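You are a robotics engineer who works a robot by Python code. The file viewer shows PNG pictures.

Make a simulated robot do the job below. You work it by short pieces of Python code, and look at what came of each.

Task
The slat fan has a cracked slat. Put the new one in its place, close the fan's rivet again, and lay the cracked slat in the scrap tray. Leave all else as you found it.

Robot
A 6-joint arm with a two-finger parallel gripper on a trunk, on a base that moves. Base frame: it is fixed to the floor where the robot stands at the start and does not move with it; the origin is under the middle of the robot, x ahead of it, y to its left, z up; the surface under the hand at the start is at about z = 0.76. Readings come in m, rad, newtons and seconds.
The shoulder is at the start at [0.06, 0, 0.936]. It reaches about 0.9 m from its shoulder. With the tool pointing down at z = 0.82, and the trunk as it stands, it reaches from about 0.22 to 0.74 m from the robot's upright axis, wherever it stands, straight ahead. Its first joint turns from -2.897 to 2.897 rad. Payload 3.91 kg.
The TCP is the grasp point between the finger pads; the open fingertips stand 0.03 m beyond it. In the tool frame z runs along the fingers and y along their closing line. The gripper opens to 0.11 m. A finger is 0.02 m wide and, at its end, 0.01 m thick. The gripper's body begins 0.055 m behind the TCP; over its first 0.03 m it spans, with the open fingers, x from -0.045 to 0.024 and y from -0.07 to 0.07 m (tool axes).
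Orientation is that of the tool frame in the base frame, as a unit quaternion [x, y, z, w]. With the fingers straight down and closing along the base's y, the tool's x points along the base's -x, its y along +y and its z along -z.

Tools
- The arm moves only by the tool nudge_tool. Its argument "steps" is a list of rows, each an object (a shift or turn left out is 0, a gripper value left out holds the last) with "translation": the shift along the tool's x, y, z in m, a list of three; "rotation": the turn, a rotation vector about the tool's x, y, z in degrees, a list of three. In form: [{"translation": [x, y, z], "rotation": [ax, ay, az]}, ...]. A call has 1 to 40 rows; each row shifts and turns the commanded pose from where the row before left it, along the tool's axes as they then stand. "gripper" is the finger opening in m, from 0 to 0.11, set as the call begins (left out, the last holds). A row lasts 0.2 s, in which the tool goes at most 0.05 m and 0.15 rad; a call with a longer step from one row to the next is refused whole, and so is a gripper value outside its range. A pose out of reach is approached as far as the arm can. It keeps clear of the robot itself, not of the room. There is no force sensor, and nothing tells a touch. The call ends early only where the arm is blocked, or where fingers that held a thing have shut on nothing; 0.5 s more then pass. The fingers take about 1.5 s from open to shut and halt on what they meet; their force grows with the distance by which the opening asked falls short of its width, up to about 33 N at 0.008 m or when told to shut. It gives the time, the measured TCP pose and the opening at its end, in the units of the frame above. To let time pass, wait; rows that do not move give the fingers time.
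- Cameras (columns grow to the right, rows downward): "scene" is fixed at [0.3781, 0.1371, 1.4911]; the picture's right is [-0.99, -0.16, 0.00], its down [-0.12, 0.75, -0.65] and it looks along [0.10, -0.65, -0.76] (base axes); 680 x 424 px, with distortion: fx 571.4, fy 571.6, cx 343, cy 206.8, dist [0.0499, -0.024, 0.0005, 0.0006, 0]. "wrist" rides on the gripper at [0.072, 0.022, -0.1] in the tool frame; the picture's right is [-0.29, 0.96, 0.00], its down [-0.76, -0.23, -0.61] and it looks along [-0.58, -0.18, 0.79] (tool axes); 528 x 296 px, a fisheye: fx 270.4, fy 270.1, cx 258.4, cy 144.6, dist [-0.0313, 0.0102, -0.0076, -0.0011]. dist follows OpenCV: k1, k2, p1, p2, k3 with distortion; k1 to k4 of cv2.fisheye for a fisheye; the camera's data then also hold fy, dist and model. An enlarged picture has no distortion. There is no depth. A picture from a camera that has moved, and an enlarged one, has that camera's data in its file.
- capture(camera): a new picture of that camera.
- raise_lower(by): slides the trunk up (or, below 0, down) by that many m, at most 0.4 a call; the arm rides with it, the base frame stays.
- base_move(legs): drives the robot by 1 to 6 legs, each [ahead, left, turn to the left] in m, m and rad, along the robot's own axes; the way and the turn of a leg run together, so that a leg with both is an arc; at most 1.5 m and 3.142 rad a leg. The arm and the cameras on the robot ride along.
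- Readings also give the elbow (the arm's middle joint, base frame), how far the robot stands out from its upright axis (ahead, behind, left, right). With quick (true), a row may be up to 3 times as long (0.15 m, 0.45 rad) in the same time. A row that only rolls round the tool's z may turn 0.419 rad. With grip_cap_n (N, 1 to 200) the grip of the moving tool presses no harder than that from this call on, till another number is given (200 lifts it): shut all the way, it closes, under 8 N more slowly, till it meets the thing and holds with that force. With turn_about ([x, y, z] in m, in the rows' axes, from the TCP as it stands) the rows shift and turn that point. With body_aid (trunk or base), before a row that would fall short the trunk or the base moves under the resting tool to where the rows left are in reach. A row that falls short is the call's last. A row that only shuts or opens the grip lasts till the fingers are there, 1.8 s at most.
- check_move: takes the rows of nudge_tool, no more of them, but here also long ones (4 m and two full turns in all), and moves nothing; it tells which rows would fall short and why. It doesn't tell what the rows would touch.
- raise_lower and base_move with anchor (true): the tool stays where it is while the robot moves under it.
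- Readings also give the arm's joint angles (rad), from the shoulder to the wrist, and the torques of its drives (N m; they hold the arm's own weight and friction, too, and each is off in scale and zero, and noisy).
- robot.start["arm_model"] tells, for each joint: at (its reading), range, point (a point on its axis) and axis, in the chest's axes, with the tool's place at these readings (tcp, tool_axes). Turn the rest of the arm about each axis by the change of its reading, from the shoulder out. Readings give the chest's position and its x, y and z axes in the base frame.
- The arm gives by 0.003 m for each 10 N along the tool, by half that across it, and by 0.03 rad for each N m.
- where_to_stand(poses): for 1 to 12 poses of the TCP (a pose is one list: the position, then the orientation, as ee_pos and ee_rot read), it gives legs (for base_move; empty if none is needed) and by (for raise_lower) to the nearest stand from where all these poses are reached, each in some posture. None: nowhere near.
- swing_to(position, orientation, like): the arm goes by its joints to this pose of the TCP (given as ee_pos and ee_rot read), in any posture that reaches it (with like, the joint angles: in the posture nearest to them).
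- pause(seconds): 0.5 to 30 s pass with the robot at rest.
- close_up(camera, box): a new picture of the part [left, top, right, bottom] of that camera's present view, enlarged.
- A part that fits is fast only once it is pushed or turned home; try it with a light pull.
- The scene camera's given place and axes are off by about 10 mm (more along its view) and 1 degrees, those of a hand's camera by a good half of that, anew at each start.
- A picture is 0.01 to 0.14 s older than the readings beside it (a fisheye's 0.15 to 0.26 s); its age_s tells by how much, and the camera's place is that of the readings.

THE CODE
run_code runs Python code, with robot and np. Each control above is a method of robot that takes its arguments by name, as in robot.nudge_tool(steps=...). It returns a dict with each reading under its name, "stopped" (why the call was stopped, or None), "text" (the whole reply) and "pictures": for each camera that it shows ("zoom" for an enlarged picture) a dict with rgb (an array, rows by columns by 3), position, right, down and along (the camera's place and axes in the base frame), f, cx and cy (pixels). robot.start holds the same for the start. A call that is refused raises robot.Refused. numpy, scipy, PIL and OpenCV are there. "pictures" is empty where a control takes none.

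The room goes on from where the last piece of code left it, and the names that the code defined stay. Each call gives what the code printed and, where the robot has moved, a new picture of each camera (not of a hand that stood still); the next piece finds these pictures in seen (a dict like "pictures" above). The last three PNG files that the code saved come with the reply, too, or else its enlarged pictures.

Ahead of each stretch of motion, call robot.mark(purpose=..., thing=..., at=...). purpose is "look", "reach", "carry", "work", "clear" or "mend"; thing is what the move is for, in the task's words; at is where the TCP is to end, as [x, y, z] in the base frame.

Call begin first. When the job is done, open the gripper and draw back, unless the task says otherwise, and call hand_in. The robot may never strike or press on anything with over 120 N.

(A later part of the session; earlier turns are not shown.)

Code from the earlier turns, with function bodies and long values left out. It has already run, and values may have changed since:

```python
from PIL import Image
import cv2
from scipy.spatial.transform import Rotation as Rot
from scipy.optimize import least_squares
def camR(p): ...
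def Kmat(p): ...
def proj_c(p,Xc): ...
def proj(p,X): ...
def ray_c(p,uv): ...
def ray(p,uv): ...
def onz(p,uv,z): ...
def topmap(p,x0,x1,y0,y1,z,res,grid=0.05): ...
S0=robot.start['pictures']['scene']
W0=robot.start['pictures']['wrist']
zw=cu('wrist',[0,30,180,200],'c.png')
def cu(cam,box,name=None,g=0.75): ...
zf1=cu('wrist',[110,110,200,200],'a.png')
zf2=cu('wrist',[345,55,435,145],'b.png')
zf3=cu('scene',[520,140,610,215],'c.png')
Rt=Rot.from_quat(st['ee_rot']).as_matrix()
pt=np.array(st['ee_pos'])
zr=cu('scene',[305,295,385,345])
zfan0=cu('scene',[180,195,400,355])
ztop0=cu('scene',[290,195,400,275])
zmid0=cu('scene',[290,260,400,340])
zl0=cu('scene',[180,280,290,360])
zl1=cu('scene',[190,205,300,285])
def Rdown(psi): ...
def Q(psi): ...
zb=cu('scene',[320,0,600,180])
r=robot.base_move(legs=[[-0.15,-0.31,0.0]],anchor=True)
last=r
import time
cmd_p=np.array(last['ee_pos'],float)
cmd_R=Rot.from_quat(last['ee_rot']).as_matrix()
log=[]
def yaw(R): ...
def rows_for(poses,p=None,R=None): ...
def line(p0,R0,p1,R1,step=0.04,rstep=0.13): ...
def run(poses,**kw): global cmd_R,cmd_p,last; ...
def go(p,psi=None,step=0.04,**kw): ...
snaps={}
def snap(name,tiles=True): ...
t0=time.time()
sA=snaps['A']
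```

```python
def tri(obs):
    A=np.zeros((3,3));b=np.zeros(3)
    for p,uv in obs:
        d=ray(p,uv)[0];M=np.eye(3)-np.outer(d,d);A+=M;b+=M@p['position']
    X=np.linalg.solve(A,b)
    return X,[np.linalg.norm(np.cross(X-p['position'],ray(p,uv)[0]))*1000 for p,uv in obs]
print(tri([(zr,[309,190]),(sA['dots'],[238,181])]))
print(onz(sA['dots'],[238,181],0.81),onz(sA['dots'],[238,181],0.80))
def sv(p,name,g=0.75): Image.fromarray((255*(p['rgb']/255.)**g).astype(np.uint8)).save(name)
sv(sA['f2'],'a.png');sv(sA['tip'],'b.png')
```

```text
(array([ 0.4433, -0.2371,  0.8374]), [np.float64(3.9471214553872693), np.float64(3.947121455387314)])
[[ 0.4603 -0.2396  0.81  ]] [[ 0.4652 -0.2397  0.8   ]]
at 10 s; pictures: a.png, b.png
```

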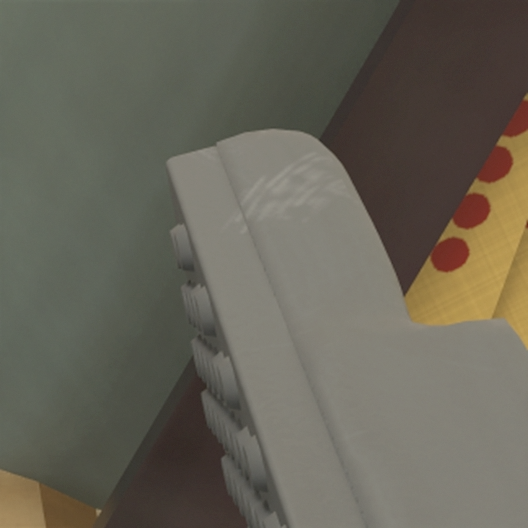

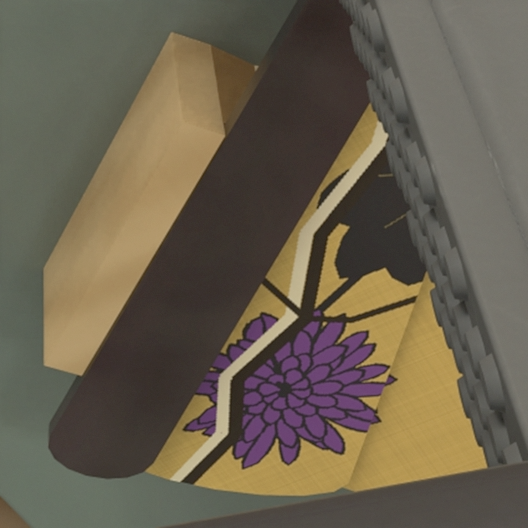

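```python
go([0.454,-0.243,0.893],88,gripper=0.036)
snap('B');sB=snaps['B']
sB['z'].append(cu('wrist',[400,60,510,170]))
sB['dots']=cu('wrist',[225,10,345,130],'a.png')
sB['sc']=cu('scene',[290,235,400,345],'c.png')
```

```text
t 11.5 stopped None cmd [ 0.454 -0.243  0.893] 88.00 meas-cmd mm [-1.3 -1.8 -0.5] rot deg [ 0.162  -0.0028 -0.0552] grip 0.0362
   tq [-1.34, -21.65, -2.06, -9.46, 0.22, 0.16, 0.15] q [-0.133, 0.766, 0.0, 1.086, 0.0, 1.293, 1.73] chest [-0.1473, -0.3122, 0.9365]
B cmd cam in tool [ 0.0699  0.0207 -0.0978] [ 0.3313 -0.1388 -0.2043]
B ee cam in tool [ 0.0717  0.0217 -0.0984] [ 0.1694 -0.1361 -0.1489]
a.png (528, 528, 3) 1016.8 145.9 582.8 [-0.1982 -0.5773 -0.7921]
c.png (423, 680, 3) 2208.6 332.3 -109.1 [ 0.1042 -0.6458 -0.7563]
at 11 s; pictures: scene, wrist, a.png, c.png
```

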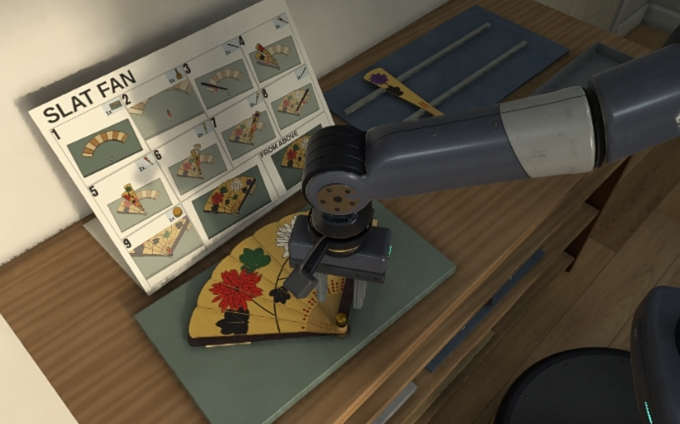

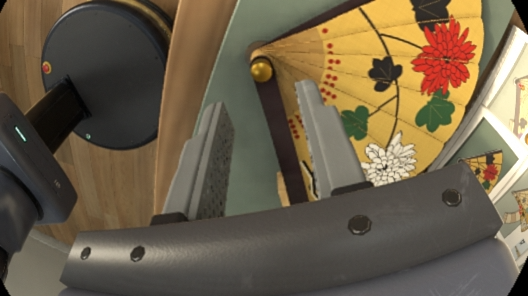

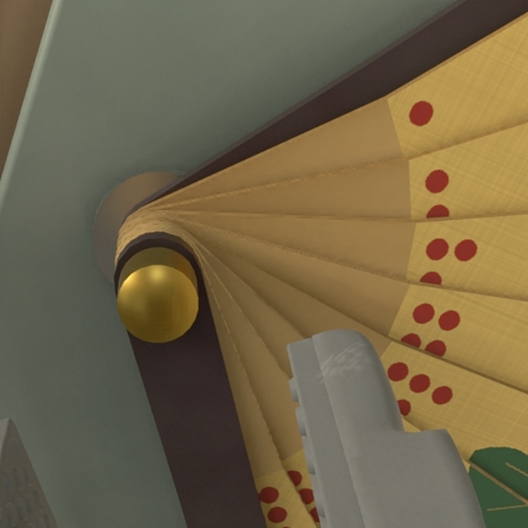

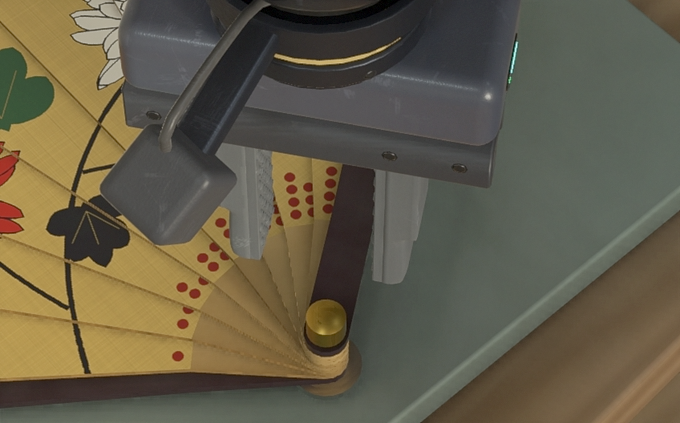

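```python
sB['f1']=cu('wrist',[190,90,250,150],'a.png')
sB['f2']=cu('wrist',[275,70,335,130],'b.png')
sB['scf']=cu('scene',[305,275,385,325],'c.png')
ztray=cu('scene',[510,20,680,130])
zrail=cu('scene',[330,0,570,130])
```

```text
a.png (528, 528, 3) 1969.7 553.7 450.6 [-0.1982 -0.5773 -0.7921]
b.png (528, 528, 3) 1969.7 -92.6 605.5 [-0.1982 -0.5773 -0.7921]
c.png (423, 680, 3) 4856.8 322.8 -578.8 [ 0.1042 -0.6458 -0.7563]
at 11 s; pictures: a.png, b.png, c.png
```

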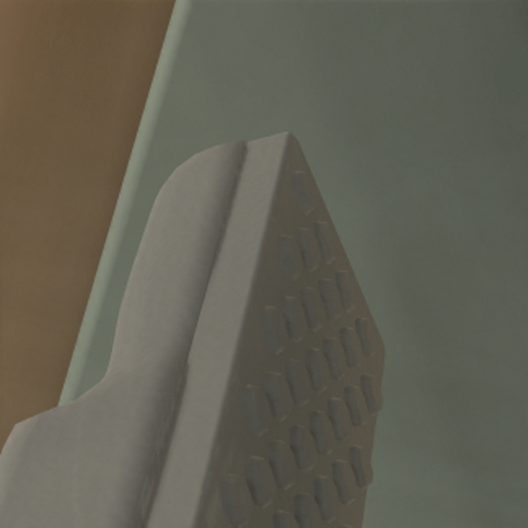

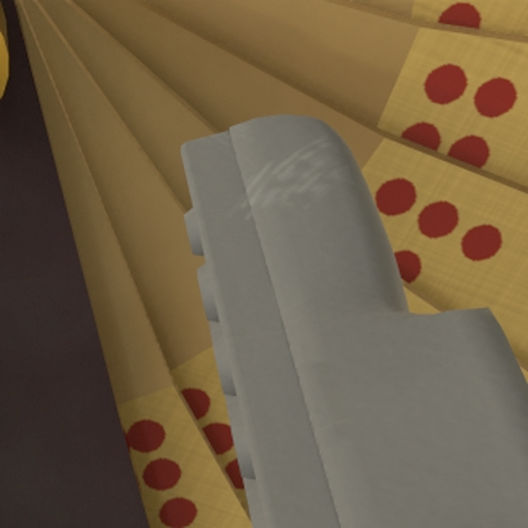

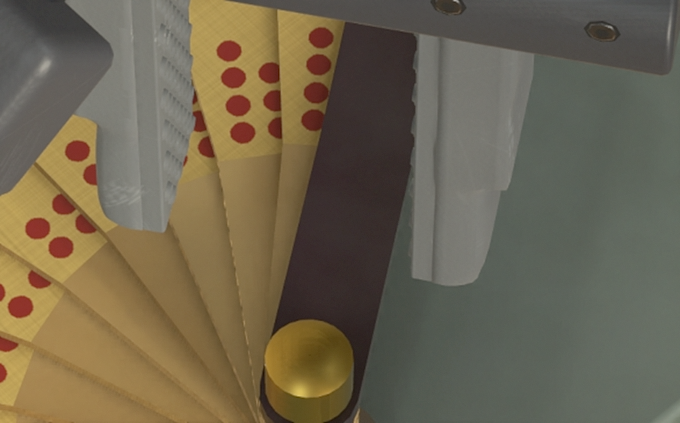

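```python
from scipy.sparse import lil_matrix
R_tc0=Rt.T@camR(W0)
# nominal hand-eye, orthonormal with right.z = 0
al=np.array([-0.582,-0.178,0.7935]);al/=np.linalg.norm(al);ri=np.cross(al,[0,0,1]);ri/=np.linalg.norm(ri);R_tc0=np.array([ri,np.cross(al,ri),al]).T;p_tc0=np.array([0.072,0.022,-0.1])
print(R_tc0.T)
snaps['st']={'w':W0,'grip':0.11,'z':[zw],'ee':(pt,Rt),'cmd':(pt,Rt)}
for k,s in snaps.items():
    R=camR(s['w'])@R_tc0.T;p=s['w']['position']-R@p_tc0
    print(k,'tool from cam',p,'ee',s['ee'][0],'cmd',s['cmd'][0],np.degrees(Rot.from_matrix(s['cmd'][1].T@R).as_rotvec()))
def feat(p):
    if 'g' not in p:
        im=p['rgb'].astype(np.float32); p['g']=cv2.GaussianBlur(np.sqrt(im),(0,0),0.7)
    return p['g']
def patch(pics,pose,X,half,res):
    pc,Rc=pose
    n=int(round(half/res));g=np.arange(-n,n+1)*res
    cor=np.array([[X[0]+a*half,X[1]+b*half,X[2]] for a in(-1,1) for b in(-1,1)])
    best=None
    for p in pics:
        Xc=(cor-pc)@Rc
        if (Xc[:,2]<=0).any(): continue
        uv=proj_c(p,Xc);h,w=p['rgb'].shape[:2]
        if uv.min()>1 and uv[:,0].max()<w-1 and uv[:,1].max()<h-1 and (best is None or p['f']>best['f']): best=p
    if best is None: return None
    GX,GY=np.meshgrid(X[0]+g,X[1]+g)
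    uv=(proj_c(best,(np.c_[GX.ravel(),GY.ravel(),np.full(GX.size,X[2])]-pc)@Rc)-0.5).astype(np.float32)
    return cv2.remap(feat(best),uv[:,0].reshape(GX.shape),uv[:,1].reshape(GX.shape),cv2.INTER_LINEAR)
def match(T,pics,pose,X,half,srch,res):
    I=patch(pics,pose,X,half+srch,res)
    if I is None or T is None: return None
    m=cv2.matchTemplate(I,T,cv2.TM_CCOEFF_NORMED);r,c=np.unravel_index(m.argmax(),m.shape)
    if r in(0,m.shape[0]-1) or c in(0,m.shape[1]-1): return None
    g=np.array([m[r,c+1]-m[r,c-1],m[r+1,c]-m[r-1,c]])/2
    hxy=(m[r+1,c+1]+m[r-1,c-1]-m[r+1,c-1]-m[r-1,c+1])/4
    H=np.array([[m[r,c+1]+m[r,c-1]-2*m[r,c],hxy],[hxy,m[r+1,c]+m[r-1,c]-2*m[r,c]]])
    ev=np.linalg.eigvalsh(-H)
    if ev[0]<=0.08*ev[1]: return None
    d=-np.linalg.solve(H,g);n=(m.shape[0]-1)/2
    return np.array([(c+d[0]-n)*res,(r+d[1]-n)*res,0]),m[r,c]
def unit(v): return v/np.linalg.norm(v,axis=-1,keepdims=True)
def wpics(k):
    s=snaps[k];return s['z']+[v for kk,v in s.items() if isinstance(v,dict) and v.get('cam')=='wrist']
Spics=[zfan0,ztop0,zmid0,zl0,zl1,zr]
poseS=(S0['position'].copy(),camR(S0))
campose={k:(s['w']['position'].copy(),camR(s['w'])) for k,s in snaps.items()}
gray=cv2.cvtColor(zfan0['rgb'],cv2.COLOR_RGB2GRAY)
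mask=np.zeros_like(gray);cv2.fillPoly(mask,[np.array([[110,355],[125,240],[200,150],[320,70],[450,45],[505,45],[470,250],[400,300],[385,355]])],255)
c=cv2.goodFeaturesToTrack(gray,220,0.02,11,mask=mask,blockSize=7).reshape(-1,2)
PX=onz(zfan0,c,0.787);print(len(PX))
OBS={}  # (view,i)->unit ray in camera
for i,X in enumerate(PX): OBS[('S',i)]=unit((X-poseS[0])@poseS[1])
for k in('A','B'):
    n=0;ds=[]
    for i,X in enumerate(PX):
        m=match(patch([zfan0],poseS,X,0.015,0.0005),[snaps[k]['w']],campose[k],X,0.015,0.03,0.0005)
        if m is None or m[1]<0.75: continue
        m2=match(patch(Spics,poseS,X,0.005,0.0002),wpics(k),campose[k],X+m[0],0.005,0.002,0.0002)
        if m2 is None or m2[1]<0.88: continue
        OBS[(k,i)]=unit((X+m[0]+m2[0]-campose[k][0])@campose[k][1]);n+=1;ds.append(m[0]+m2[0])
    print(k,n,np.median(ds,0),np.std(ds,0))
```

```text
[[-0.2925  0.9563  0.    ]
 [-0.7588 -0.2321 -0.6086]
 [-0.582  -0.178   0.7935]]
s0 tool from cam [ 0.1893 -0.4798  0.9334] ee [ 0.1885 -0.4778  0.9345] cmd [ 0.1885 -0.4778  0.9345] [-0.0337  0.1257 -0.2116]
A tool from cam [ 0.3857 -0.3085  0.9116] ee [ 0.3854 -0.308   0.9135] cmd [ 0.385 -0.305  0.915] [ 0.0465 -0.0355 -0.2101]
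B tool from cam [ 0.4526 -0.2453  0.891 ] ee [ 0.4527 -0.2448  0.8925] cmd [ 0.454 -0.243  0.893] [ 0.1991 -0.0798 -0.276 ]
st tool from cam [ 0.1883 -0.4742  0.9331] ee [ 0.1879 -0.4744  0.9326] cmd [ 0.1879 -0.4744  0.9326] [-0.1324  0.0585 -0.0717]
187
A 78 [0.025  0.0084 0.    ] [0.0023 0.0029 0.    ]
B 82 [0.0211 0.0002 0.    ] [0.0027 0.0032 0.    ]
at 11 s; pictures: none, as the robot has not moved
```

```python
FT=[] # (cam,snap,sx,sy,ray)
def addft(cam,k,p,lst):
    for sx,sy,u,v in lst: FT.append((cam,k,sx,sy,ray_c(p,[u,v])[0]))
addft('w','st',zf1,[(1,-1,331,79),(-1,-1,412,211)]);addft('w','st',zf2,[(1,1,107,152),(-1,1,113,300)]);addft('s','st',zf3,[(-1,-1,209,43)])
addft('w','A',sA['f1'],[(1,-1,275,120),(-1,-1,373,331)]);addft('w','A',sA['f2'],[(1,1,167,159)]);addft('s','A',sA['sc'],[(1,-1,434,247),(1,1,225,332)])
addft('w','B',sB['f1'],[(1,-1,291,131),(-1,-1,385,346)]);addft('w','B',sB['f2'],[(1,1,180,144)]);addft('s','B',sB['scf'],[(1,1,165,233),(1,-1,412,278)])
PTS={i:X.copy() for i,X in enumerate(PX)}
MAN={}
def addpt(name,X0,obs,sig=0.001):
    if name not in PTS: PTS[name]=np.array(X0,float)
    for k,p,uv in obs: OBS[(k,name)]=ray_c(p,uv)[0];MAN[(k,name)]=max(1.2/p['f'],0.0003 if k=='S' else sig)
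addpt('cap',[0.455,-0.244,0.81],[('S',zr,[309.5,190]),('A',sA['dots'],[238,181]),('B',sB['dots'],[157.5,303])])
addpt('gcorner',[0.3,-0.385,0.77],[('S',sA['sc'],[649,303]),('A',sA['w'],[156.5,95.5]),('st',W0,[367,114])])
addpt('mcorner',[0.385,-0.6,0.765],[('S',zb,[222,386]),('st',W0,[217.5,197])])
addpt('mcorner2',[0.27,-1.168,0.765],[('S',zb,[378,12]),('st',zw,[97,450])])
state={'S':poseS,'he':(p_tc0.copy(),R_tc0.copy()),'tool':{},'fa':0.0095,'fd':0.0007}
def rv(v): return Rot.from_rotvec(v).as_matrix()
def lg(R): return Rot.from_matrix(R).as_rotvec()
def toolread(k):
    s=snaps[k];R=camR(s['w'])@R_tc0.T;p=s['w']['position']-R@p_tc0
    return (p+s['ee'][0])/2,R@rv(lg(R.T@s['ee'][1])/2)
def BA(keys,verbose=True):
    for k in keys:
        if k not in state['tool']: state['tool'][k]=toolread(k)
    V=['S']+keys
    cnt={}
    for (k,i) in OBS:
        if k in V: cnt[i]=cnt.get(i,0)+1
    ids=[i for i in cnt if cnt[i]>=2];ix={i:n for n,i in enumerate(ids)}
    ob=[(k,i) for (k,i) in OBS if k in V and i in ix]
    vi=np.array([V.index(k) for k,i in ob]);pi=np.array([ix[i] for k,i in ob]);D=np.array([OBS[o] for o in ob])
    sg=np.array([MAN.get(o,0.00015 if o[0]=='S' else 0.0005) for o in ob])
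    e1=unit(np.cross(D,[0,1,0]));e2=np.cross(D,e1)
    ft=[f for f in FT if f[1] in keys]
    n0=14+6*len(keys);reads={k:toolread(k) for k in keys}
    def unpack(x):
        S=(state['S'][0]+x[0:3],state['S'][1]@rv(x[3:6]));he=(state['he'][0]+x[6:9],state['he'][1]@rv(x[9:12]))
        T={k:(state['tool'][k][0]+x[14+6*j:17+6*j],state['tool'][k][1]@rv(x[17+6*j:20+6*j])) for j,k in enumerate(keys)}
        return S,he,T,state['fa']+x[12],state['fd']+x[13],P0+x[n0:].reshape(-1,3)
    P0=np.array([PTS[i] for i in ids])
    def f(x,parts=False):
        S,he,T,fa,fd,P=unpack(x)
        C=[S]+[(T[k][0]+T[k][1]@he[0],T[k][1]@he[1]) for k in keys]
        Cp=np.array([c[0] for c in C]);CR=np.array([c[1] for c in C])
        d=unit(np.einsum('ni,nij->nj',P[pi]-Cp[vi],CR[vi]))
        r1=np.c_[(d*e1).sum(1),(d*e2).sum(1)]/sg[:,None]
        r2=[]
        for cam,k,sx,sy,dd in ft:
            Xt=np.array([sx*fa,sy*(snaps[k]['grip']/2+fd),0.03])
            if cam=='w': r2.append((unit((Xt-he[0])@he[1])-dd)[:2]/0.0012)
            else: r2.append((unit((T[k][0]+T[k][1]@Xt-S[0])@S[1])-dd)[:2]/0.0004)
        r3=[(S[0]-poseS[0])/0.01,lg(poseS[1].T@S[1])/0.017,(he[0]-p_tc0)/0.005,lg(R_tc0.T@he[1])/0.009,[(fa-0.0095)/0.001,(fd-0.0007)/0.001]]
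        for k in keys:
            w=2 if k=='st' else 1
            r3+= [(T[k][0]-reads[k][0])/0.0006/w,lg(reads[k][1].T@T[k][1])/0.0015]
        if parts: return r1,np.array(r2),r3
        return np.concatenate([r1.ravel(),np.ravel(r2),np.concatenate(r3)])
    x=np.zeros(n0+3*len(ids));N=len(ob)
    for it in range(12):
        r=f(x);J=np.zeros((len(r),len(x)));h=1e-7
        for j in range(n0):
            xx=x.copy();xx[j]+=h;J[:,j]=(f(xx)-r)/h
        for a in range(3):
            xx=x.copy();xx[n0+a::3]+=h;dr=((f(xx)-r)/h)[:2*N]
            J[np.arange(2*N),n0+3*np.repeat(pi,2)+a]=dr
        w=np.ones(len(r))
        if it>2: w[:2*N]=np.repeat(1/np.sqrt(1+(r[:2*N].reshape(-1,2)**2).sum(1)/4),2)
        Jw=J*w[:,None];H=Jw.T@Jw+np.eye(len(x))*1e2
        x-=np.linalg.solve(H,Jw.T@(r*w))
    r1,r2,r3=f(x,True);S,he,T,fa,fd,P=unpack(x)
    sd=np.sqrt(np.diag(np.linalg.inv(H)))
    state.update(S=S,he=he,fa=fa,fd=fd);state['tool'].update(T)
    for i,X in zip(ids,P): PTS[i]=X
    state['ids']=ids;state['cnt']=cnt;state['res']=dict(zip(ob,np.linalg.norm(r1,axis=1)))
    if verbose:
        print('n obs',N,'median res',np.median(np.linalg.norm(r1,axis=1)),'ft rms',np.sqrt((r2**2).mean()))
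        print('S',(S[0]-poseS[0])*1000,np.degrees(lg(poseS[1].T@S[1])),'sd',sd[:3]*1000)
        print('he',(he[0]-p_tc0)*1000,np.degrees(lg(R_tc0.T@he[1])),'sd',sd[6:9]*1000,np.degrees(sd[9:12]),'fa,fd',fa,fd)
        for k in keys: print(k,T[k][0],'-read',(T[k][0]-reads[k][0])*1000,'-cmd',(T[k][0]-snaps[k]['cmd'][0])*1000,np.degrees(lg(snaps[k]['cmd'][1].T@T[k][1])))
        for i in ids:
            if isinstance(i,str): print(i,PTS[i],'sd',sd[n0+3*ix[i]:n0+3*ix[i]+3]*1000,[round(v,1) for o,v in state['res'].items() if o[1]==i])
BA(['st','A','B'])
def showheights():
    c=PTS['cap'];out=[]
    for i in state['ids']:
        if not isinstance(i,str) and state['cnt'][i]>=3:
            d=PTS[i]-c;out.append((np.degrees(np.arctan2(d[1],d[0])),np.hypot(d[0],d[1]),PTS[i][2]))
    print(np.array(sorted(out)))
showheights()
```

```text
n obs 289 median res 0.27956229433726076 ft rms 0.8681290475538372
S [9.0658 3.7332 4.864 ] [-0.0511 -0.1398 -0.5366] sd [2.2712 2.0924 2.9169]
he [-4.2473 -3.8293  8.    ] [-0.1947  0.005  -0.8556] sd [0.4372 0.4017 0.4551] [0.1795 0.1542 0.0797] fa,fd 0.009677630749656807 0.000820886740221583
st [ 0.188  -0.4748  0.9333] -read [-0.1211 -0.5002  0.5044] -cmd [ 0.0915 -0.3896  0.7424] [-0.0319  0.0133 -0.0025]
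A [ 0.385  -0.3077  0.9124] -read [-0.5646  0.5059 -0.164 ] -cmd [-0.0107 -2.7486 -2.6328] [ 0.0248 -0.1218  0.1352]
B [ 0.4532 -0.2455  0.8918] -read [ 0.5622 -0.3943  0.0203] -cmd [-0.7916 -2.461  -1.2412] [ 0.1928 -0.0674 -0.4427]
cap [ 0.4521 -0.2448  0.8145] sd [0.5023 0.5467 0.8928] [np.float64(1.5), np.float64(0.3), np.float64(1.5)]
gcorner [ 0.2986 -0.3847  0.7775] sd [0.7662 1.7568 2.4206] [np.float64(0.3), np.float64(1.5), np.float64(2.8)]
mcorner [ 0.3897 -0.601   0.7656] sd [1.2475 2.3797 2.6203] [np.float64(0.2), np.float64(0.4)]
mcorner2 [ 0.2839 -1.1576  0.7717] sd [2.1964 9.9215 5.4752] [np.float64(0.5), np.float64(1.0)]
[[-53.9233   0.1243   0.7984]
 [-51.1      0.1147   0.7978]
 [-48.9738   0.1473   0.7967]
 [-46.2487   0.1061   0.796 ]
 [-46.2103   0.1519   0.7967]
 [-45.7596   0.1769   0.7971]
 [-44.8471   0.0879   0.7958]
 [-44.1484   0.1699   0.7969]
 [-42.3864   0.1427   0.7966]
 [-41.4706   0.102    0.7959]
 [-40.1656   0.0891   0.7959]
 [-37.7569   0.1051   0.7958]
 [-37.3776   0.1824   0.7949]
 [-36.2496   0.1671   0.7948]
 [-34.0823   0.1857   0.7948]
 [-29.654    0.0964   0.7938]
 [-29.4115   0.105    0.7938]
 [-29.341    0.1191   0.7942]
 [-29.1448   0.054    0.7934]
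 [-27.7664   0.1547   0.7946]
 [-25.7177   0.0944   0.7938]
 [-25.2597   0.1782   0.7935]
 [-23.7696   0.086    0.7922]
 [-23.5504   0.1582   0.7925]
 [-22.6497   0.1416   0.7922]
 [-21.8032   0.1733   0.7926]
 [-21.4043   0.164    0.7925]
 [-20.086    0.1852   0.7927]
 [-19.8942   0.1528   0.7925]
 [-19.2426   0.1168   0.792 ]
 [-18.9959   0.1412   0.7923]
 [-18.0427   0.0879   0.7917]
 [-16.7207   0.128    0.7921]
 [-15.61     0.1839   0.7926]
 [-15.5111   0.109    0.7919]
 [-14.7611   0.1467   0.7923]
 [-13.5208   0.0926   0.7919]
 [-13.2998   0.1895   0.7924]
 [-11.9301   0.106    0.7916]
 [ -9.825    0.1344   0.7902]
 [ -8.6993   0.1502   0.7901]]
at 11 s; pictures: none, as the robot has not moved
```

```python
def campose_of(k):
    p,R=state['tool'][k];return p+R@state['he'][0],R@state['he'][1]
def fix(p,k):
    q=dict(p);c=state['S'] if k=='S' else campose_of(k)
    q['position']=c[0];q['right'],q['down'],q['along']=c[1].T;return q
def slat_z(X):
    d=X-PTS['cap'];a=np.degrees(np.arctan2(d[1],d[0]));return 0.7895-a*0.000152
def automatch(k,srch=0.003,amin=-200):
    if k not in state['tool']: state['tool'][k]=toolread(k)
    cp=campose_of(k);n=0;ds=[];pics=wpics(k)
    for i in range(len(PX)):
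        if state['cnt'].get(i,0)<2:
            d=state['S'][1]@OBS[('S',i)]
            for _ in range(2): PTS[i]=state['S'][0]+d*(slat_z(PTS[i])-state['S'][0][2])/d[2]
        X=PTS[i];OBS.pop((k,i),None)
        d=X-PTS['cap']
        if np.degrees(np.arctan2(d[1],d[0]))<amin: continue
        m2=match(patch(Spics,state['S'],X,0.004,0.0002),pics,cp,X,0.004,srch,0.0002)
        if m2 is None or m2[1]<0.9: continue
        OBS[(k,i)]=unit((X+m2[0]-cp[0])@cp[1]);n+=1;ds.append(m2[0])
    print(k,'matched',n,np.median(ds,0)*1000 if n else '')
go([0.4527,-0.2424,0.8555],88.3,step=0.02)
snap('C');sC=snaps['C']
sC['z']+=[cu('wrist',[400,50,510,160]),cu('wrist',[410,0,520,110]),cu('wrist',[330,50,440,160]),cu('wrist',[380,100,490,210])]
sC['cap']=cu('wrist',[210,65,310,165],'a.png')
sC['scf']=cu('scene',[305,290,385,340],'c.png')
for k in 'ABC': automatch(k)
BA(['st','A','B','C'])
```

```text
t 12.4 stopped None cmd [ 0.4527 -0.2424  0.8555] 88.30 meas-cmd mm [ 0.3 -1.5 -0.9] rot deg [0.     0.     0.0828] grip 0.0362
   tq [-1.6, -21.99, -1.74, -8.02, 0.08, 0.02, 0.12] q [-0.134, 0.805, 0.0, 1.138, 0.0, 1.201, 1.73] chest [-0.1473, -0.3122, 0.9366]
C cmd cam in tool [ 0.0702  0.0204 -0.0976] [ 0.2974 -0.0712  0.0167]
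C ee cam in tool [ 0.0718  0.02   -0.0985] [ 0.2973 -0.0714 -0.0661]
a.png (528, 528, 3) 1363.6 255.0 422.2 [-0.1969 -0.5767 -0.7929]
c.png (423, 680, 3) 4864.2 322.8 -706.6 [ 0.1042 -0.6458 -0.7563]
A matched 97 [ 0.0364 -0.0166  0.    ]
B matched 118 [ 0.0195 -0.0147  0.    ]
C matched 101 [-1.3819  1.6057  0.    ]
n obs 472 median res 0.2122102480247181 ft rms 0.9959947745556411
S [7.88   5.2475 4.8739] [ 0.0199 -0.2041 -0.5964] sd [2.0234 1.8671 2.4749]
he [-4.2487 -3.5289  7.9516] [-0.2184 -0.1004 -0.885 ] sd [0.3775 0.3548 0.4251] [0.1479 0.1369 0.0753] fa,fd 0.009702836234266198 0.0008482038631111694
st [ 0.1879 -0.4749  0.9335] -read [-0.2559 -0.5952  0.646 ] -cmd [-0.0433 -0.4845  0.884 ] [-0.0377  0.0144 -0.0057]
A [ 0.3848 -0.3077  0.912 ] -read [-0.7463  0.5769 -0.5645] -cmd [-0.1923 -2.6777 -3.0333] [ 0.0468 -0.1247  0.0981]
B [ 0.4529 -0.2457  0.8911] -read [ 0.2853 -0.5873 -0.6857] -cmd [-1.0686 -2.654  -1.9472] [ 0.0875 -0.0198 -0.6021]
C [ 0.4524 -0.2439  0.855 ] -read [0.4966 0.1404 1.0711] -cmd [-0.2765 -1.4857 -0.5392] [ 0.1862 -0.0509  0.2082]
cap [ 0.4518 -0.2448  0.8138] sd [0.4    0.4657 0.781 ] [np.float64(1.1), np.float64(0.2), np.float64(1.0)]
gcorner [ 0.2984 -0.3848  0.7774] sd [0.7124 1.6729 2.3043] [np.float64(0.3), np.float64(1.3), np.float64(2.6)]
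mcorner [ 0.3899 -0.6016  0.7654] sd [1.1955 2.3555 2.5392] [np.float64(0.2), np.float64(0.3)]
mcorner2 [ 0.2846 -1.1613  0.7711] sd [2.0949 9.511  5.1543] [np.float64(0.3), np.float64(0.7)]
at 12 s; pictures: scene, wrist, a.png, c.png
```

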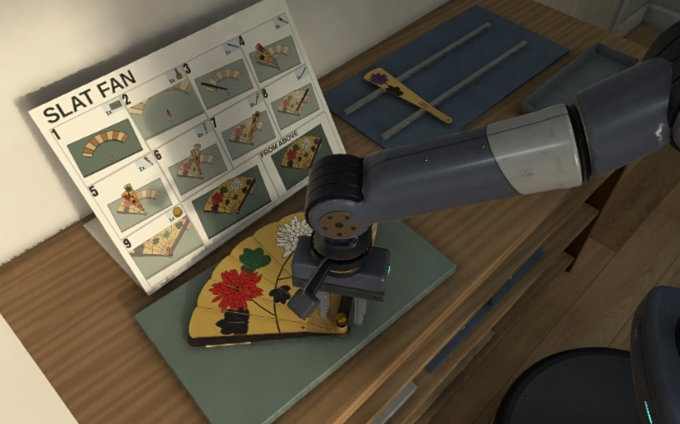

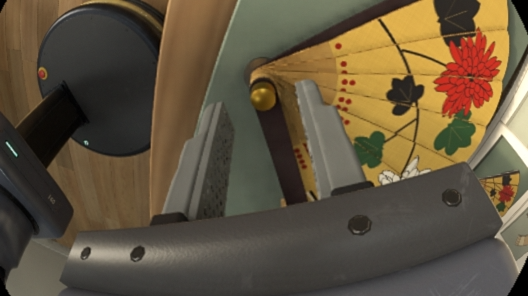

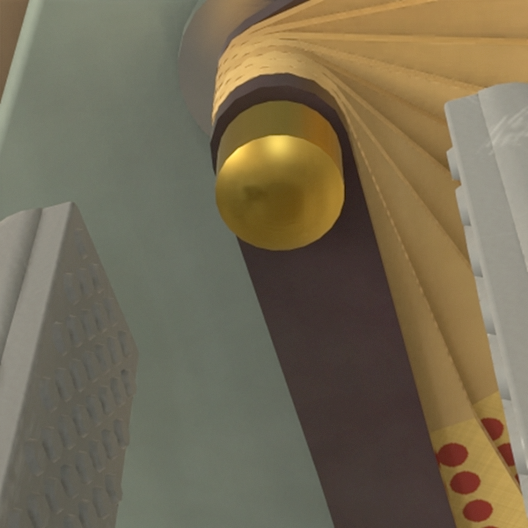

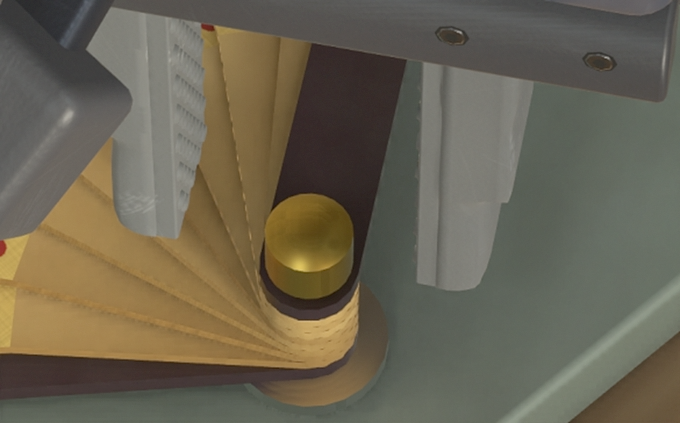

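```python
addpt('cap',None,[('C',sC['cap'],[280,192.5])])
addft('s','C',sC['scf'],[(1,1,177,239),(1,-1,417,283)])
BA(['st','A','B','C'])
def circ(c,r,z=None,n=48):
    a=np.linspace(0,2*np.pi,n);return np.c_[c[0]+r*np.cos(a),c[1]+r*np.sin(a),np.full(n,c[2] if z is None else z)]
def overlay(p,k,curves,name,crop=None,sc=2,g=0.65):
    q=fix(p,k) if k else p;im=(255*(p['rgb']/255.)**g).astype(np.uint8)
    if crop is None: crop=[0,0,im.shape[1],im.shape[0]]
    im=cv2.resize(im[crop[1]:crop[3],crop[0]:crop[2]],None,fx=sc,fy=sc,interpolation=cv2.INTER_CUBIC)
    cols=[(0,255,255),(255,0,255),(0,255,0),(255,0,0),(255,255,255),(0,0,255)]
    for j,c in enumerate(curves):
        for u in (proj(q,c)-crop[:2])*sc:
            if abs(u).max()<1e4: cv2.circle(im,(int(u[0]),int(u[1])),1,cols[j%6],-1)
    Image.fromarray(im).save(name)
cap=PTS['cap'].copy()
cur=[circ(cap,0.007),circ(cap,0.007,cap[2]-0.009),circ(cap,0.008,cap[2]-0.009),circ(cap,0.008,cap[2]-0.013)]
overlay(sC['cap'],'C',cur,'a.png',[160,0,420,280],3)
overlay(sC['scf'],'S',cur,'b.png',[220,170,420,420],3)
c=PTS['cap'];out=[]
for i in state['ids']:
    if not isinstance(i,str) and state['cnt'][i]>=3:
        d=PTS[i]-c;out.append((np.degrees(np.arctan2(d[1],d[0])),np.hypot(d[0],d[1]),PTS[i][2]))
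print(np.array(sorted(out))[:30])
sC['mid']=cu('wrist',[255,120,345,210],'c.png')
```

```text
n obs 473 median res 0.22366623812070116 ft rms 1.1286866306041943
S [8.6999 4.7179 3.1789] [ 0.0536 -0.1531 -0.5955] sd [1.9922 1.8546 2.4068]
he [-4.0952 -3.4368  7.7756] [-0.2485 -0.1124 -0.8724] sd [0.3716 0.352  0.4156] [0.1475 0.1363 0.0749] fa,fd 0.00973596389645591 0.0008937933747854817
st [ 0.1881 -0.4747  0.9332] -read [ 0.0354 -0.4333  0.3882] -cmd [ 0.248  -0.3226  0.6262] [-0.0402  0.0146 -0.0079]
A [ 0.385  -0.3076  0.9119] -read [-0.5298  0.6446 -0.6045] -cmd [ 0.0241 -2.6099 -3.0733] [ 0.0433 -0.1103  0.0842]
B [ 0.4528 -0.2457  0.8911] -read [ 0.1677 -0.6332 -0.642 ] -cmd [-1.1862 -2.6999 -1.9036] [ 0.1016 -0.0215 -0.5895]
C [ 0.4522 -0.2439  0.855 ] -read [0.322  0.0799 1.138 ] -cmd [-0.4511 -1.5462 -0.4723] [ 0.1671 -0.0689  0.2166]
cap [ 0.4518 -0.2447  0.8144] sd [0.3814 0.448  0.6971] [np.float64(1.1), np.float64(0.3), np.float64(0.9), np.float64(0.0)]
gcorner [ 0.2987 -0.3847  0.7775] sd [0.7098 1.693  2.3282] [np.float64(0.3), np.float64(1.3), np.float64(2.7)]
mcorner [ 0.3899 -0.6013  0.7656] sd [1.1912 2.3435 2.5255] [np.float64(0.1), np.float64(0.3)]
mcorner2 [ 0.2844 -1.16    0.7716] sd [2.085  9.4765 5.1314] [np.float64(0.3), np.float64(0.7)]
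[[-56.8037   0.1054   0.7978]
 [-56.5719   0.1316   0.7982]
 [-53.882    0.1244   0.7981]
 [-52.521    0.1368   0.7983]
 [-51.0562   0.1147   0.7978]
 [-50.8583   0.1005   0.7973]
 [-49.4352   0.0791   0.7964]
 [-49.256    0.1763   0.7965]
 [-48.9738   0.1475   0.7962]
 [-48.0696   0.1633   0.7963]
 [-46.2307   0.1061   0.7958]
 [-46.2061   0.152    0.7962]
 [-45.7688   0.1771   0.7965]
 [-44.8147   0.0878   0.7956]
 [-44.142    0.17     0.7964]
 [-42.7345   0.0645   0.7953]
 [-42.3902   0.1428   0.7962]
 [-41.8701   0.0543   0.7951]
 [-41.4351   0.102    0.7957]
 [-40.1593   0.0891   0.7957]
 [-38.0295   0.1305   0.7957]
 [-37.7593   0.1051   0.7955]
 [-37.5419   0.1544   0.7942]
 [-37.3858   0.1826   0.7943]
 [-36.2637   0.1672   0.7942]
 [-35.231    0.0558   0.7941]
 [-34.0878   0.1858   0.7943]
 [-31.452    0.1965   0.7944]
 [-29.6288   0.0964   0.7935]
 [-29.4594   0.1935   0.7943]]
c.png (528, 528, 3) 1493.9 19.1 142.6 [-0.1969 -0.5767 -0.7929]
at 12 s; pictures: a.png, b.png, c.png
```

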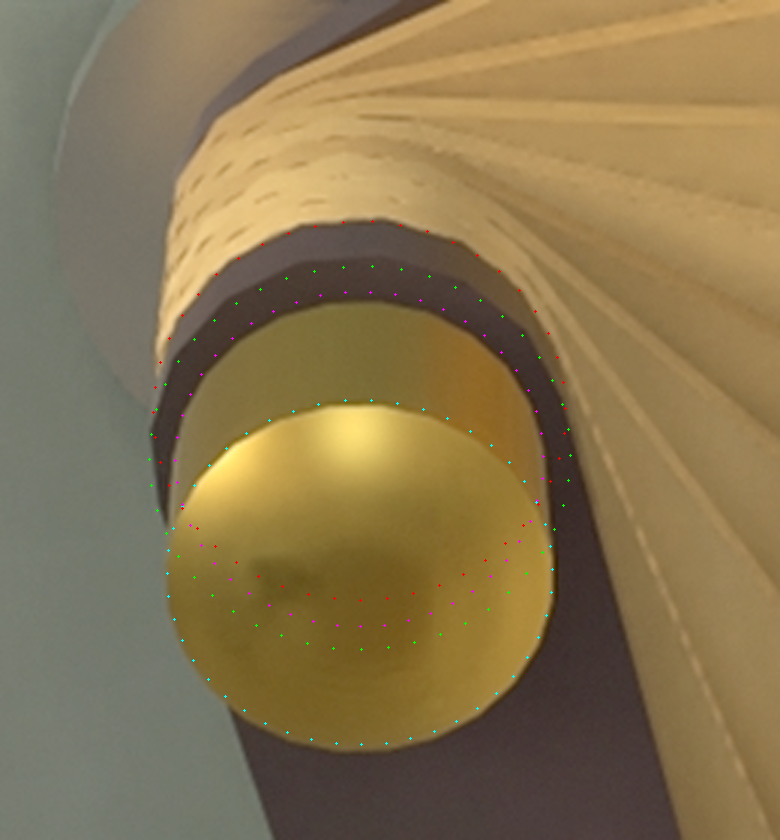

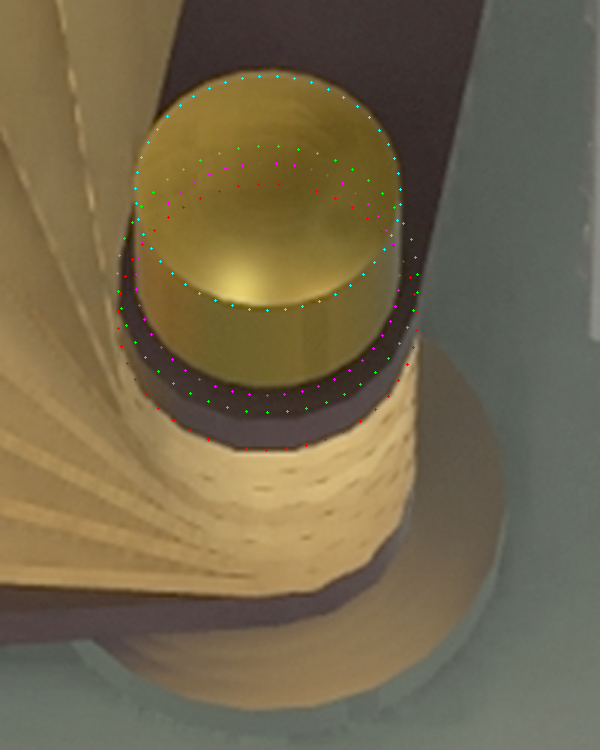

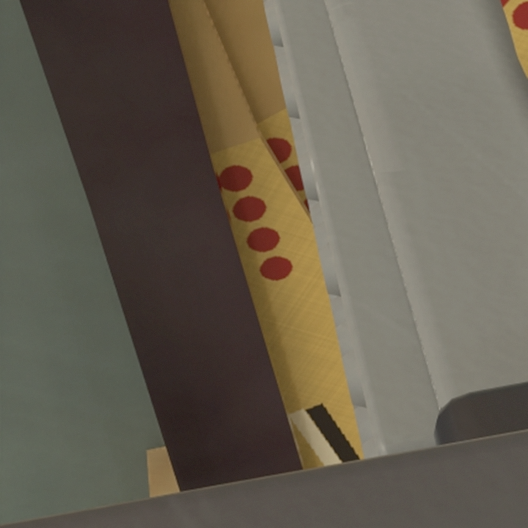

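```python
FANT=[[300,0,410,110],[340,50,450,160],[400,50,510,160],[410,0,520,110],[380,100,490,210],[290,60,380,150]]
def snap(name,tiles=FANT):
    w=dict(robot.capture(camera='wrist')['pictures']['wrist'])
    s={'w':w,'cmd':(cmd_p.copy(),cmd_R.copy()),'ee':(np.array(last['ee_pos']),Rot.from_quat(last['ee_rot']).as_matrix()),'grip':last['grip_width'],'q':last['joint angles'],'z':[cu('wrist',b) for b in tiles]}
    snaps[name]=s;return s
def locate(k,amin=-200):
    # tool pose from the fan's known pattern
    state['tool'][k]=toolread(k);he=state['he']
    for rep in range(2):
        automatch(k,0.004 if rep==0 else 0.0015,amin)
        ids=[i for (kk,i) in OBS if kk==k and state['cnt'].get(i,0)>=2]
        P=np.array([PTS[i] for i in ids]);D=np.array([OBS[(k,i)] for i in ids]);p0,R0=toolread(k)
        def f(x):
            R=R0@rv(x[3:]);p=p0+x[:3]
            return np.r_[((unit((P-p-R@he[0])@(R@he[1]))-D)/0.0003).ravel(),x[:3]/0.0008,x[3:]/0.002]
        o=least_squares(f,np.zeros(6),loss='soft_l1',x_scale=0.001)
        state['tool'][k]=(p0+o.x[:3],R0@rv(o.x[3:]))
    p,R=state['tool'][k];c=snaps[k]['cmd']
    print(k,'tool',p,'yaw %.2f'%yaw(R),'-cmd',(p-c[0])*1000,np.degrees(lg(c[1].T@R)),'tip',p+0.03*R[:,2],'medres',np.median(abs(o.fun)))
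    return p,R
def intool(k,X): p,R=state['tool'][k];return (np.asarray(X)-p)@R
go([0.4523,-0.2431,0.8377],88.3,step=0.01)
sD=snap('D');locate('D');print('cap in tool',intool('D',cap)*1000)
sD['cap']=cu('wrist',[210,70,310,170],'a.png')
sD['scf']=cu('scene',[305,295,385,345],'c.png')
```

```text
t 13.1 stopped None cmd [ 0.4523 -0.2431  0.8377] 88.30 meas-cmd mm [-0.6 -0.9 -1.1] rot deg [0.     0.     0.0828] grip 0.0362
   tq [-1.26, -21.82, -2.11, -7.93, 0.04, 0.01, 0.11] q [-0.131, 0.827, 0.0, 1.155, 0.0, 1.159, 1.726] chest [-0.1472, -0.3122, 0.9365]
D matched 85 [-1.7417  2.6938  0.    ]
D matched 91 [-0.0038  0.0092  0.    ]
D tool [ 0.4516 -0.2451  0.8388] yaw 88.10 -cmd [-0.7238 -1.974   1.1075] [ 0.2139 -0.0312  0.2022] tip [ 0.4515 -0.2451  0.8088] medres 0.270332675350223
cap in tool [ 0.4245  0.3355 24.3656]
a.png (528, 528, 3) 1370.7 254.9 395.4 [-0.1944 -0.5752 -0.7946]
c.png (423, 680, 3) 4864.2 322.8 -749.1 [ 0.1042 -0.6458 -0.7563]
at 13 s; pictures: scene, wrist, a.png, c.png
```

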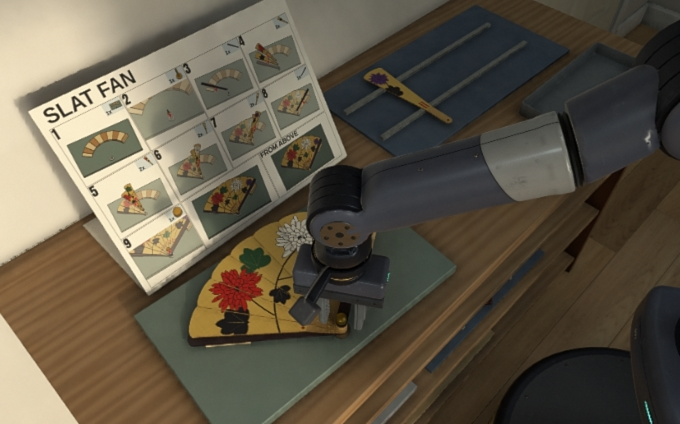

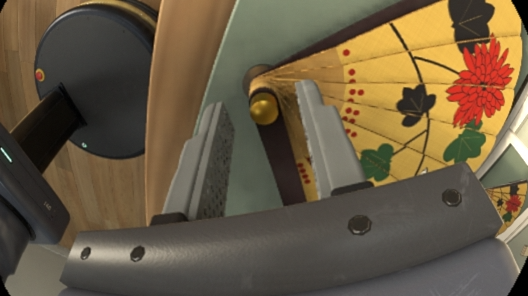

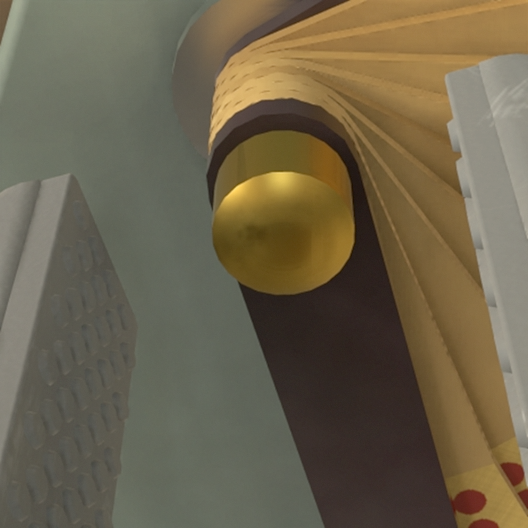

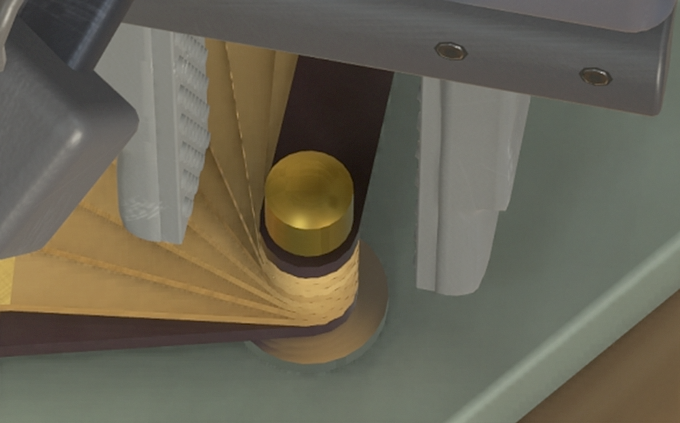

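```python
AM=robot.start['arm_model']
def fk(q):
    p=np.array(AM['tcp'],float);R=np.array(AM['tool_axes'],float).T
    for j in range(6,-1,-1):
        a=np.array(AM['axis'][j],float)
        if np.linalg.norm(a)<0.5: continue
        M=rv(unit(a)*(q[j]-AM['at'][j]));c=np.array(AM['point'][j]);p=c+M@(p-c);R=M@R
    return p,R
print([l[2]['chest axes'] for l in log])
def fkw(r):
    p,R=fk(r['joint angles']);C=np.array(r['chest axes']).T
    return np.array(r['chest position'])+C@p,C@R
addpt('cap',None,[('D',sD['cap'],[283.5,233])])
addft('s','D',sD['scf'],[(1,1,181,244),(1,-1,417,288)])
BA(['st','A','B','C','D'])
for k,l in zip('ABCD',log):
    p,R=fkw(l[2]);print(k,'fk-cmd',(p-l[0])*1000,np.degrees(lg(l[1].T@R)),'read-fk',(toolread(k)[0]-p)*1000,'BA-fk',(state['tool'][k][0]-p)*1000,np.degrees(lg(R.T@state['tool'][k][1])))
```

```text
[[[1.0, -0.0062, -0.0008], [0.0062, 1.0, -0.0005], [0.0008, 0.0004, 1.0]], [[1.0, -0.0062, -0.001], [0.0062, 1.0, -0.0006], [0.001, 0.0006, 1.0]], [[1.0, -0.0062, -0.001], [0.0062, 1.0, -0.0006], [0.001, 0.0006, 1.0]], [[1.0, -0.0062, -0.0011], [0.0062, 1.0, -0.0006], [0.0011, 0.0006, 1.0]]]
n obs 565 median res 0.23020271008126428 ft rms 1.1727907802952338
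S [7.6108 6.3689 3.6894] [ 0.1126 -0.2213 -0.6166] sd [1.9225 1.7716 2.2505]
he [-3.8088 -3.3797  7.6329] [-0.3301 -0.1    -0.8691] sd [0.3524 0.3388 0.3976] [0.1385 0.1316 0.0731] fa,fd 0.009787798131853221 0.0009573738229180674
st [ 0.1879 -0.4747  0.9333] -read [-0.1675 -0.4556  0.4582] -cmd [ 0.0451 -0.345   0.6962] [-0.0405  0.0158 -0.0072]
A [ 0.3849 -0.3075  0.9114] -read [-0.6679  0.7055 -1.109 ] -cmd [-0.114  -2.549  -3.5778] [ 0.0338 -0.0957  0.0389]
B [ 0.4528 -0.2455  0.8905] -read [ 0.1804 -0.3848 -1.2036] -cmd [-1.1734 -2.4515 -2.4652] [ 0.0565  0.0085 -0.6376]
C [ 0.4523 -0.2437  0.8543] -read [0.3451 0.309  0.4517] -cmd [-0.428  -1.3171 -1.1586] [ 0.112  -0.044   0.1713]
D [ 0.4516 -0.2449  0.8379] -read [ 0.1568 -0.5387  1.7331] -cmd [-0.7092 -1.8147  0.2135] [ 0.1095 -0.0196  0.1428]
cap [ 0.4519 -0.2445  0.8137] sd [0.3248 0.4008 0.6111] [np.float64(1.1), np.float64(0.3), np.float64(1.0), np.float64(0.2), np.float64(0.2)]
gcorner [ 0.2986 -0.3844  0.7775] sd [0.6808 1.6454 2.2618] [np.float64(0.3), np.float64(1.3), np.float64(2.5)]
mcorner [ 0.3902 -0.6015  0.7657] sd [1.1707 2.3349 2.5009] [np.float64(0.1), np.float64(0.2)]
mcorner2 [ 0.285  -1.1628  0.7712] sd [2.0546 9.4775 5.1035] [np.float64(0.3), np.float64(0.7)]
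A fk-cmd [-0.2073 -1.7515 -2.1029] [ 0.1775 -0.1439  0.0167] read-fk [ 0.7613 -1.503  -0.3659] BA-fk [ 0.0934 -0.7975 -1.4749] [-0.1437  0.0482  0.0223]
B fk-cmd [-1.2169 -0.1857 -0.9904] [ 0.244  -0.0987 -0.1407] read-fk [-0.1369 -1.881  -0.2711] BA-fk [ 0.0435 -2.2658 -1.4747] [-0.1881  0.1059 -0.497 ]
C fk-cmd [-1.3411 -0.4623 -0.6753] [ 0.1876 -0.0893  0.1023] read-fk [ 0.568  -1.1638 -0.935 ] BA-fk [ 0.9132 -0.8549 -0.4833] [-0.0755  0.0454  0.069 ]
D fk-cmd [-0.1698 -1.3386 -0.0803] [ 0.0236 -0.0626  0.045 ] read-fk [-0.6962  0.0626 -1.4392] BA-fk [-0.5394 -0.4761  0.2939] [0.086  0.0429 0.0977]
at 13 s; pictures: none, as the robot has not moved
```

```python
cap=PTS['cap'].copy()
p=cmd_p+[0.0002,0.0002,-0.0008]
run([(p,cmd_R)]*3,gripper=0.0)
sE=snap('E');locate('E');print('cap in tool',intool('E',cap)*1000)
sE['cap']=cu('wrist',[225,75,305,155],'a.png')
sE['scf']=cu('scene',[305,295,385,345],'c.png')
```

```text
t 14.2 stopped None cmd [ 0.4525 -0.2429  0.8369] 88.30 meas-cmd mm [-0.5 -0.7 -0.7] rot deg [ 0.1596 -0.1644  0.0828] grip 0.0129
   tq [-1.48, -21.51, -2.22, -8.33, 0.1, -0.16, 0.16] q [-0.133, 0.831, 0.0, 1.152, 0.0, 1.162, 1.728] chest [-0.1474, -0.3123, 0.9365]
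E matched 88 [1.164  0.7176 0.    ]
E matched 91 [-0.0011 -0.0064  0.    ]
E tool [ 0.452  -0.245   0.8351] yaw 88.16 -cmd [-0.4987 -2.1229 -1.8311] [ 0.1601 -0.0403  0.1421] tip [ 0.4519 -0.245   0.8051] medres 0.24207903319954188
cap in tool [ 0.5186 -0.0703 21.381 ]
a.png (528, 528, 3) 1726.7 219.3 461.0 [-0.1961 -0.5772 -0.7928]
c.png (423, 680, 3) 4864.2 322.8 -749.1 [ 0.1042 -0.6458 -0.7563]
at 14 s; pictures: scene, wrist, a.png, c.png
```

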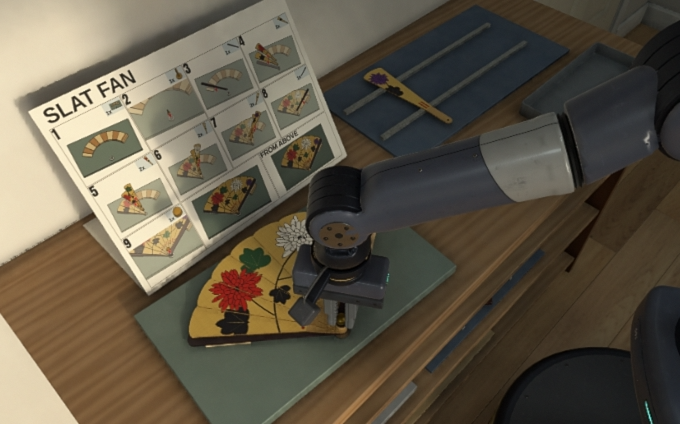

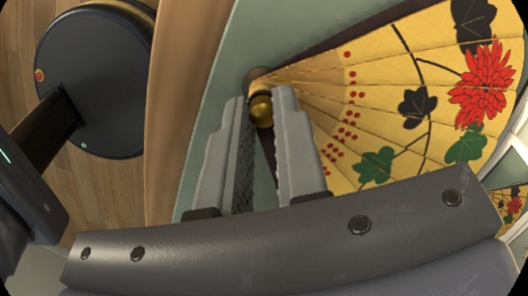

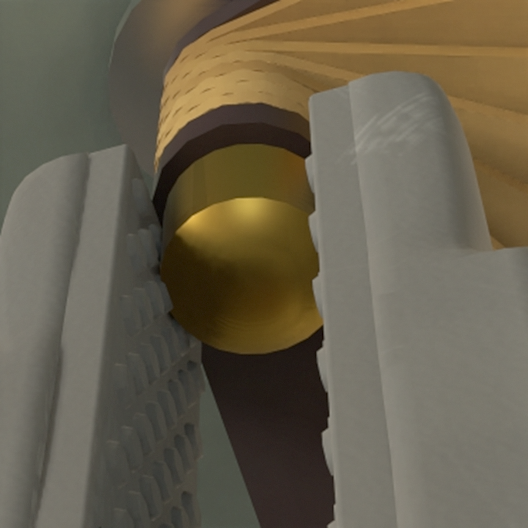

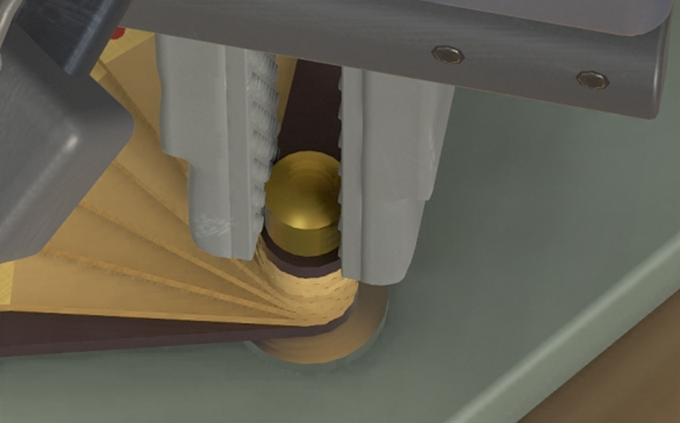

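```python
addft('w','E',sE['cap'],[(1,-1,126,144),(1,1,310,95)]);addft('s','E',sE['scf'],[(1,1,254,260),(1,-1,341,277)])
robot.mark(purpose='work',thing='rivet cap',at=[0.452,-0.244,0.862])
go(cmd_p+[0,0,0.012],step=0.002)
sF=snap('F');locate('F')
sF['cap']=cu('wrist',[225,65,305,145],'a.png')
sF['scf']=cu('scene',[305,295,385,345],'c.png')
```

```text
t 15.8 stopped None cmd [ 0.4525 -0.2429  0.8489] 88.30 meas-cmd mm [-0.9 -2.1 -0.7] rot deg [0.     0.     0.0828] grip 0.0129
   tq [-2.42, -22.15, -1.85, -8.72, 0.04, 0.21, 0.23] q [-0.131, 0.813, 0.0, 1.143, 0.0, 1.187, 1.726] chest [-0.1472, -0.3122, 0.9365]
F matched 94 [ 1.5755 -1.7191  0.    ]
F matched 99 [ 0.0022 -0.0066  0.    ]
F tool [ 0.4518 -0.2447  0.8459] yaw 88.15 -cmd [-0.7227 -1.8198 -2.9854] [ 0.0821 -0.0169  0.1475] tip [ 0.4517 -0.2447  0.8159] medres 0.213828426353091
a.png (528, 528, 3) 1707.3 219.3 525.2 [-0.1954 -0.5771 -0.7929]
c.png (423, 680, 3) 4864.2 322.8 -749.1 [ 0.1042 -0.6458 -0.7563]
at 16 s; pictures: scene, wrist, a.png, c.png
```

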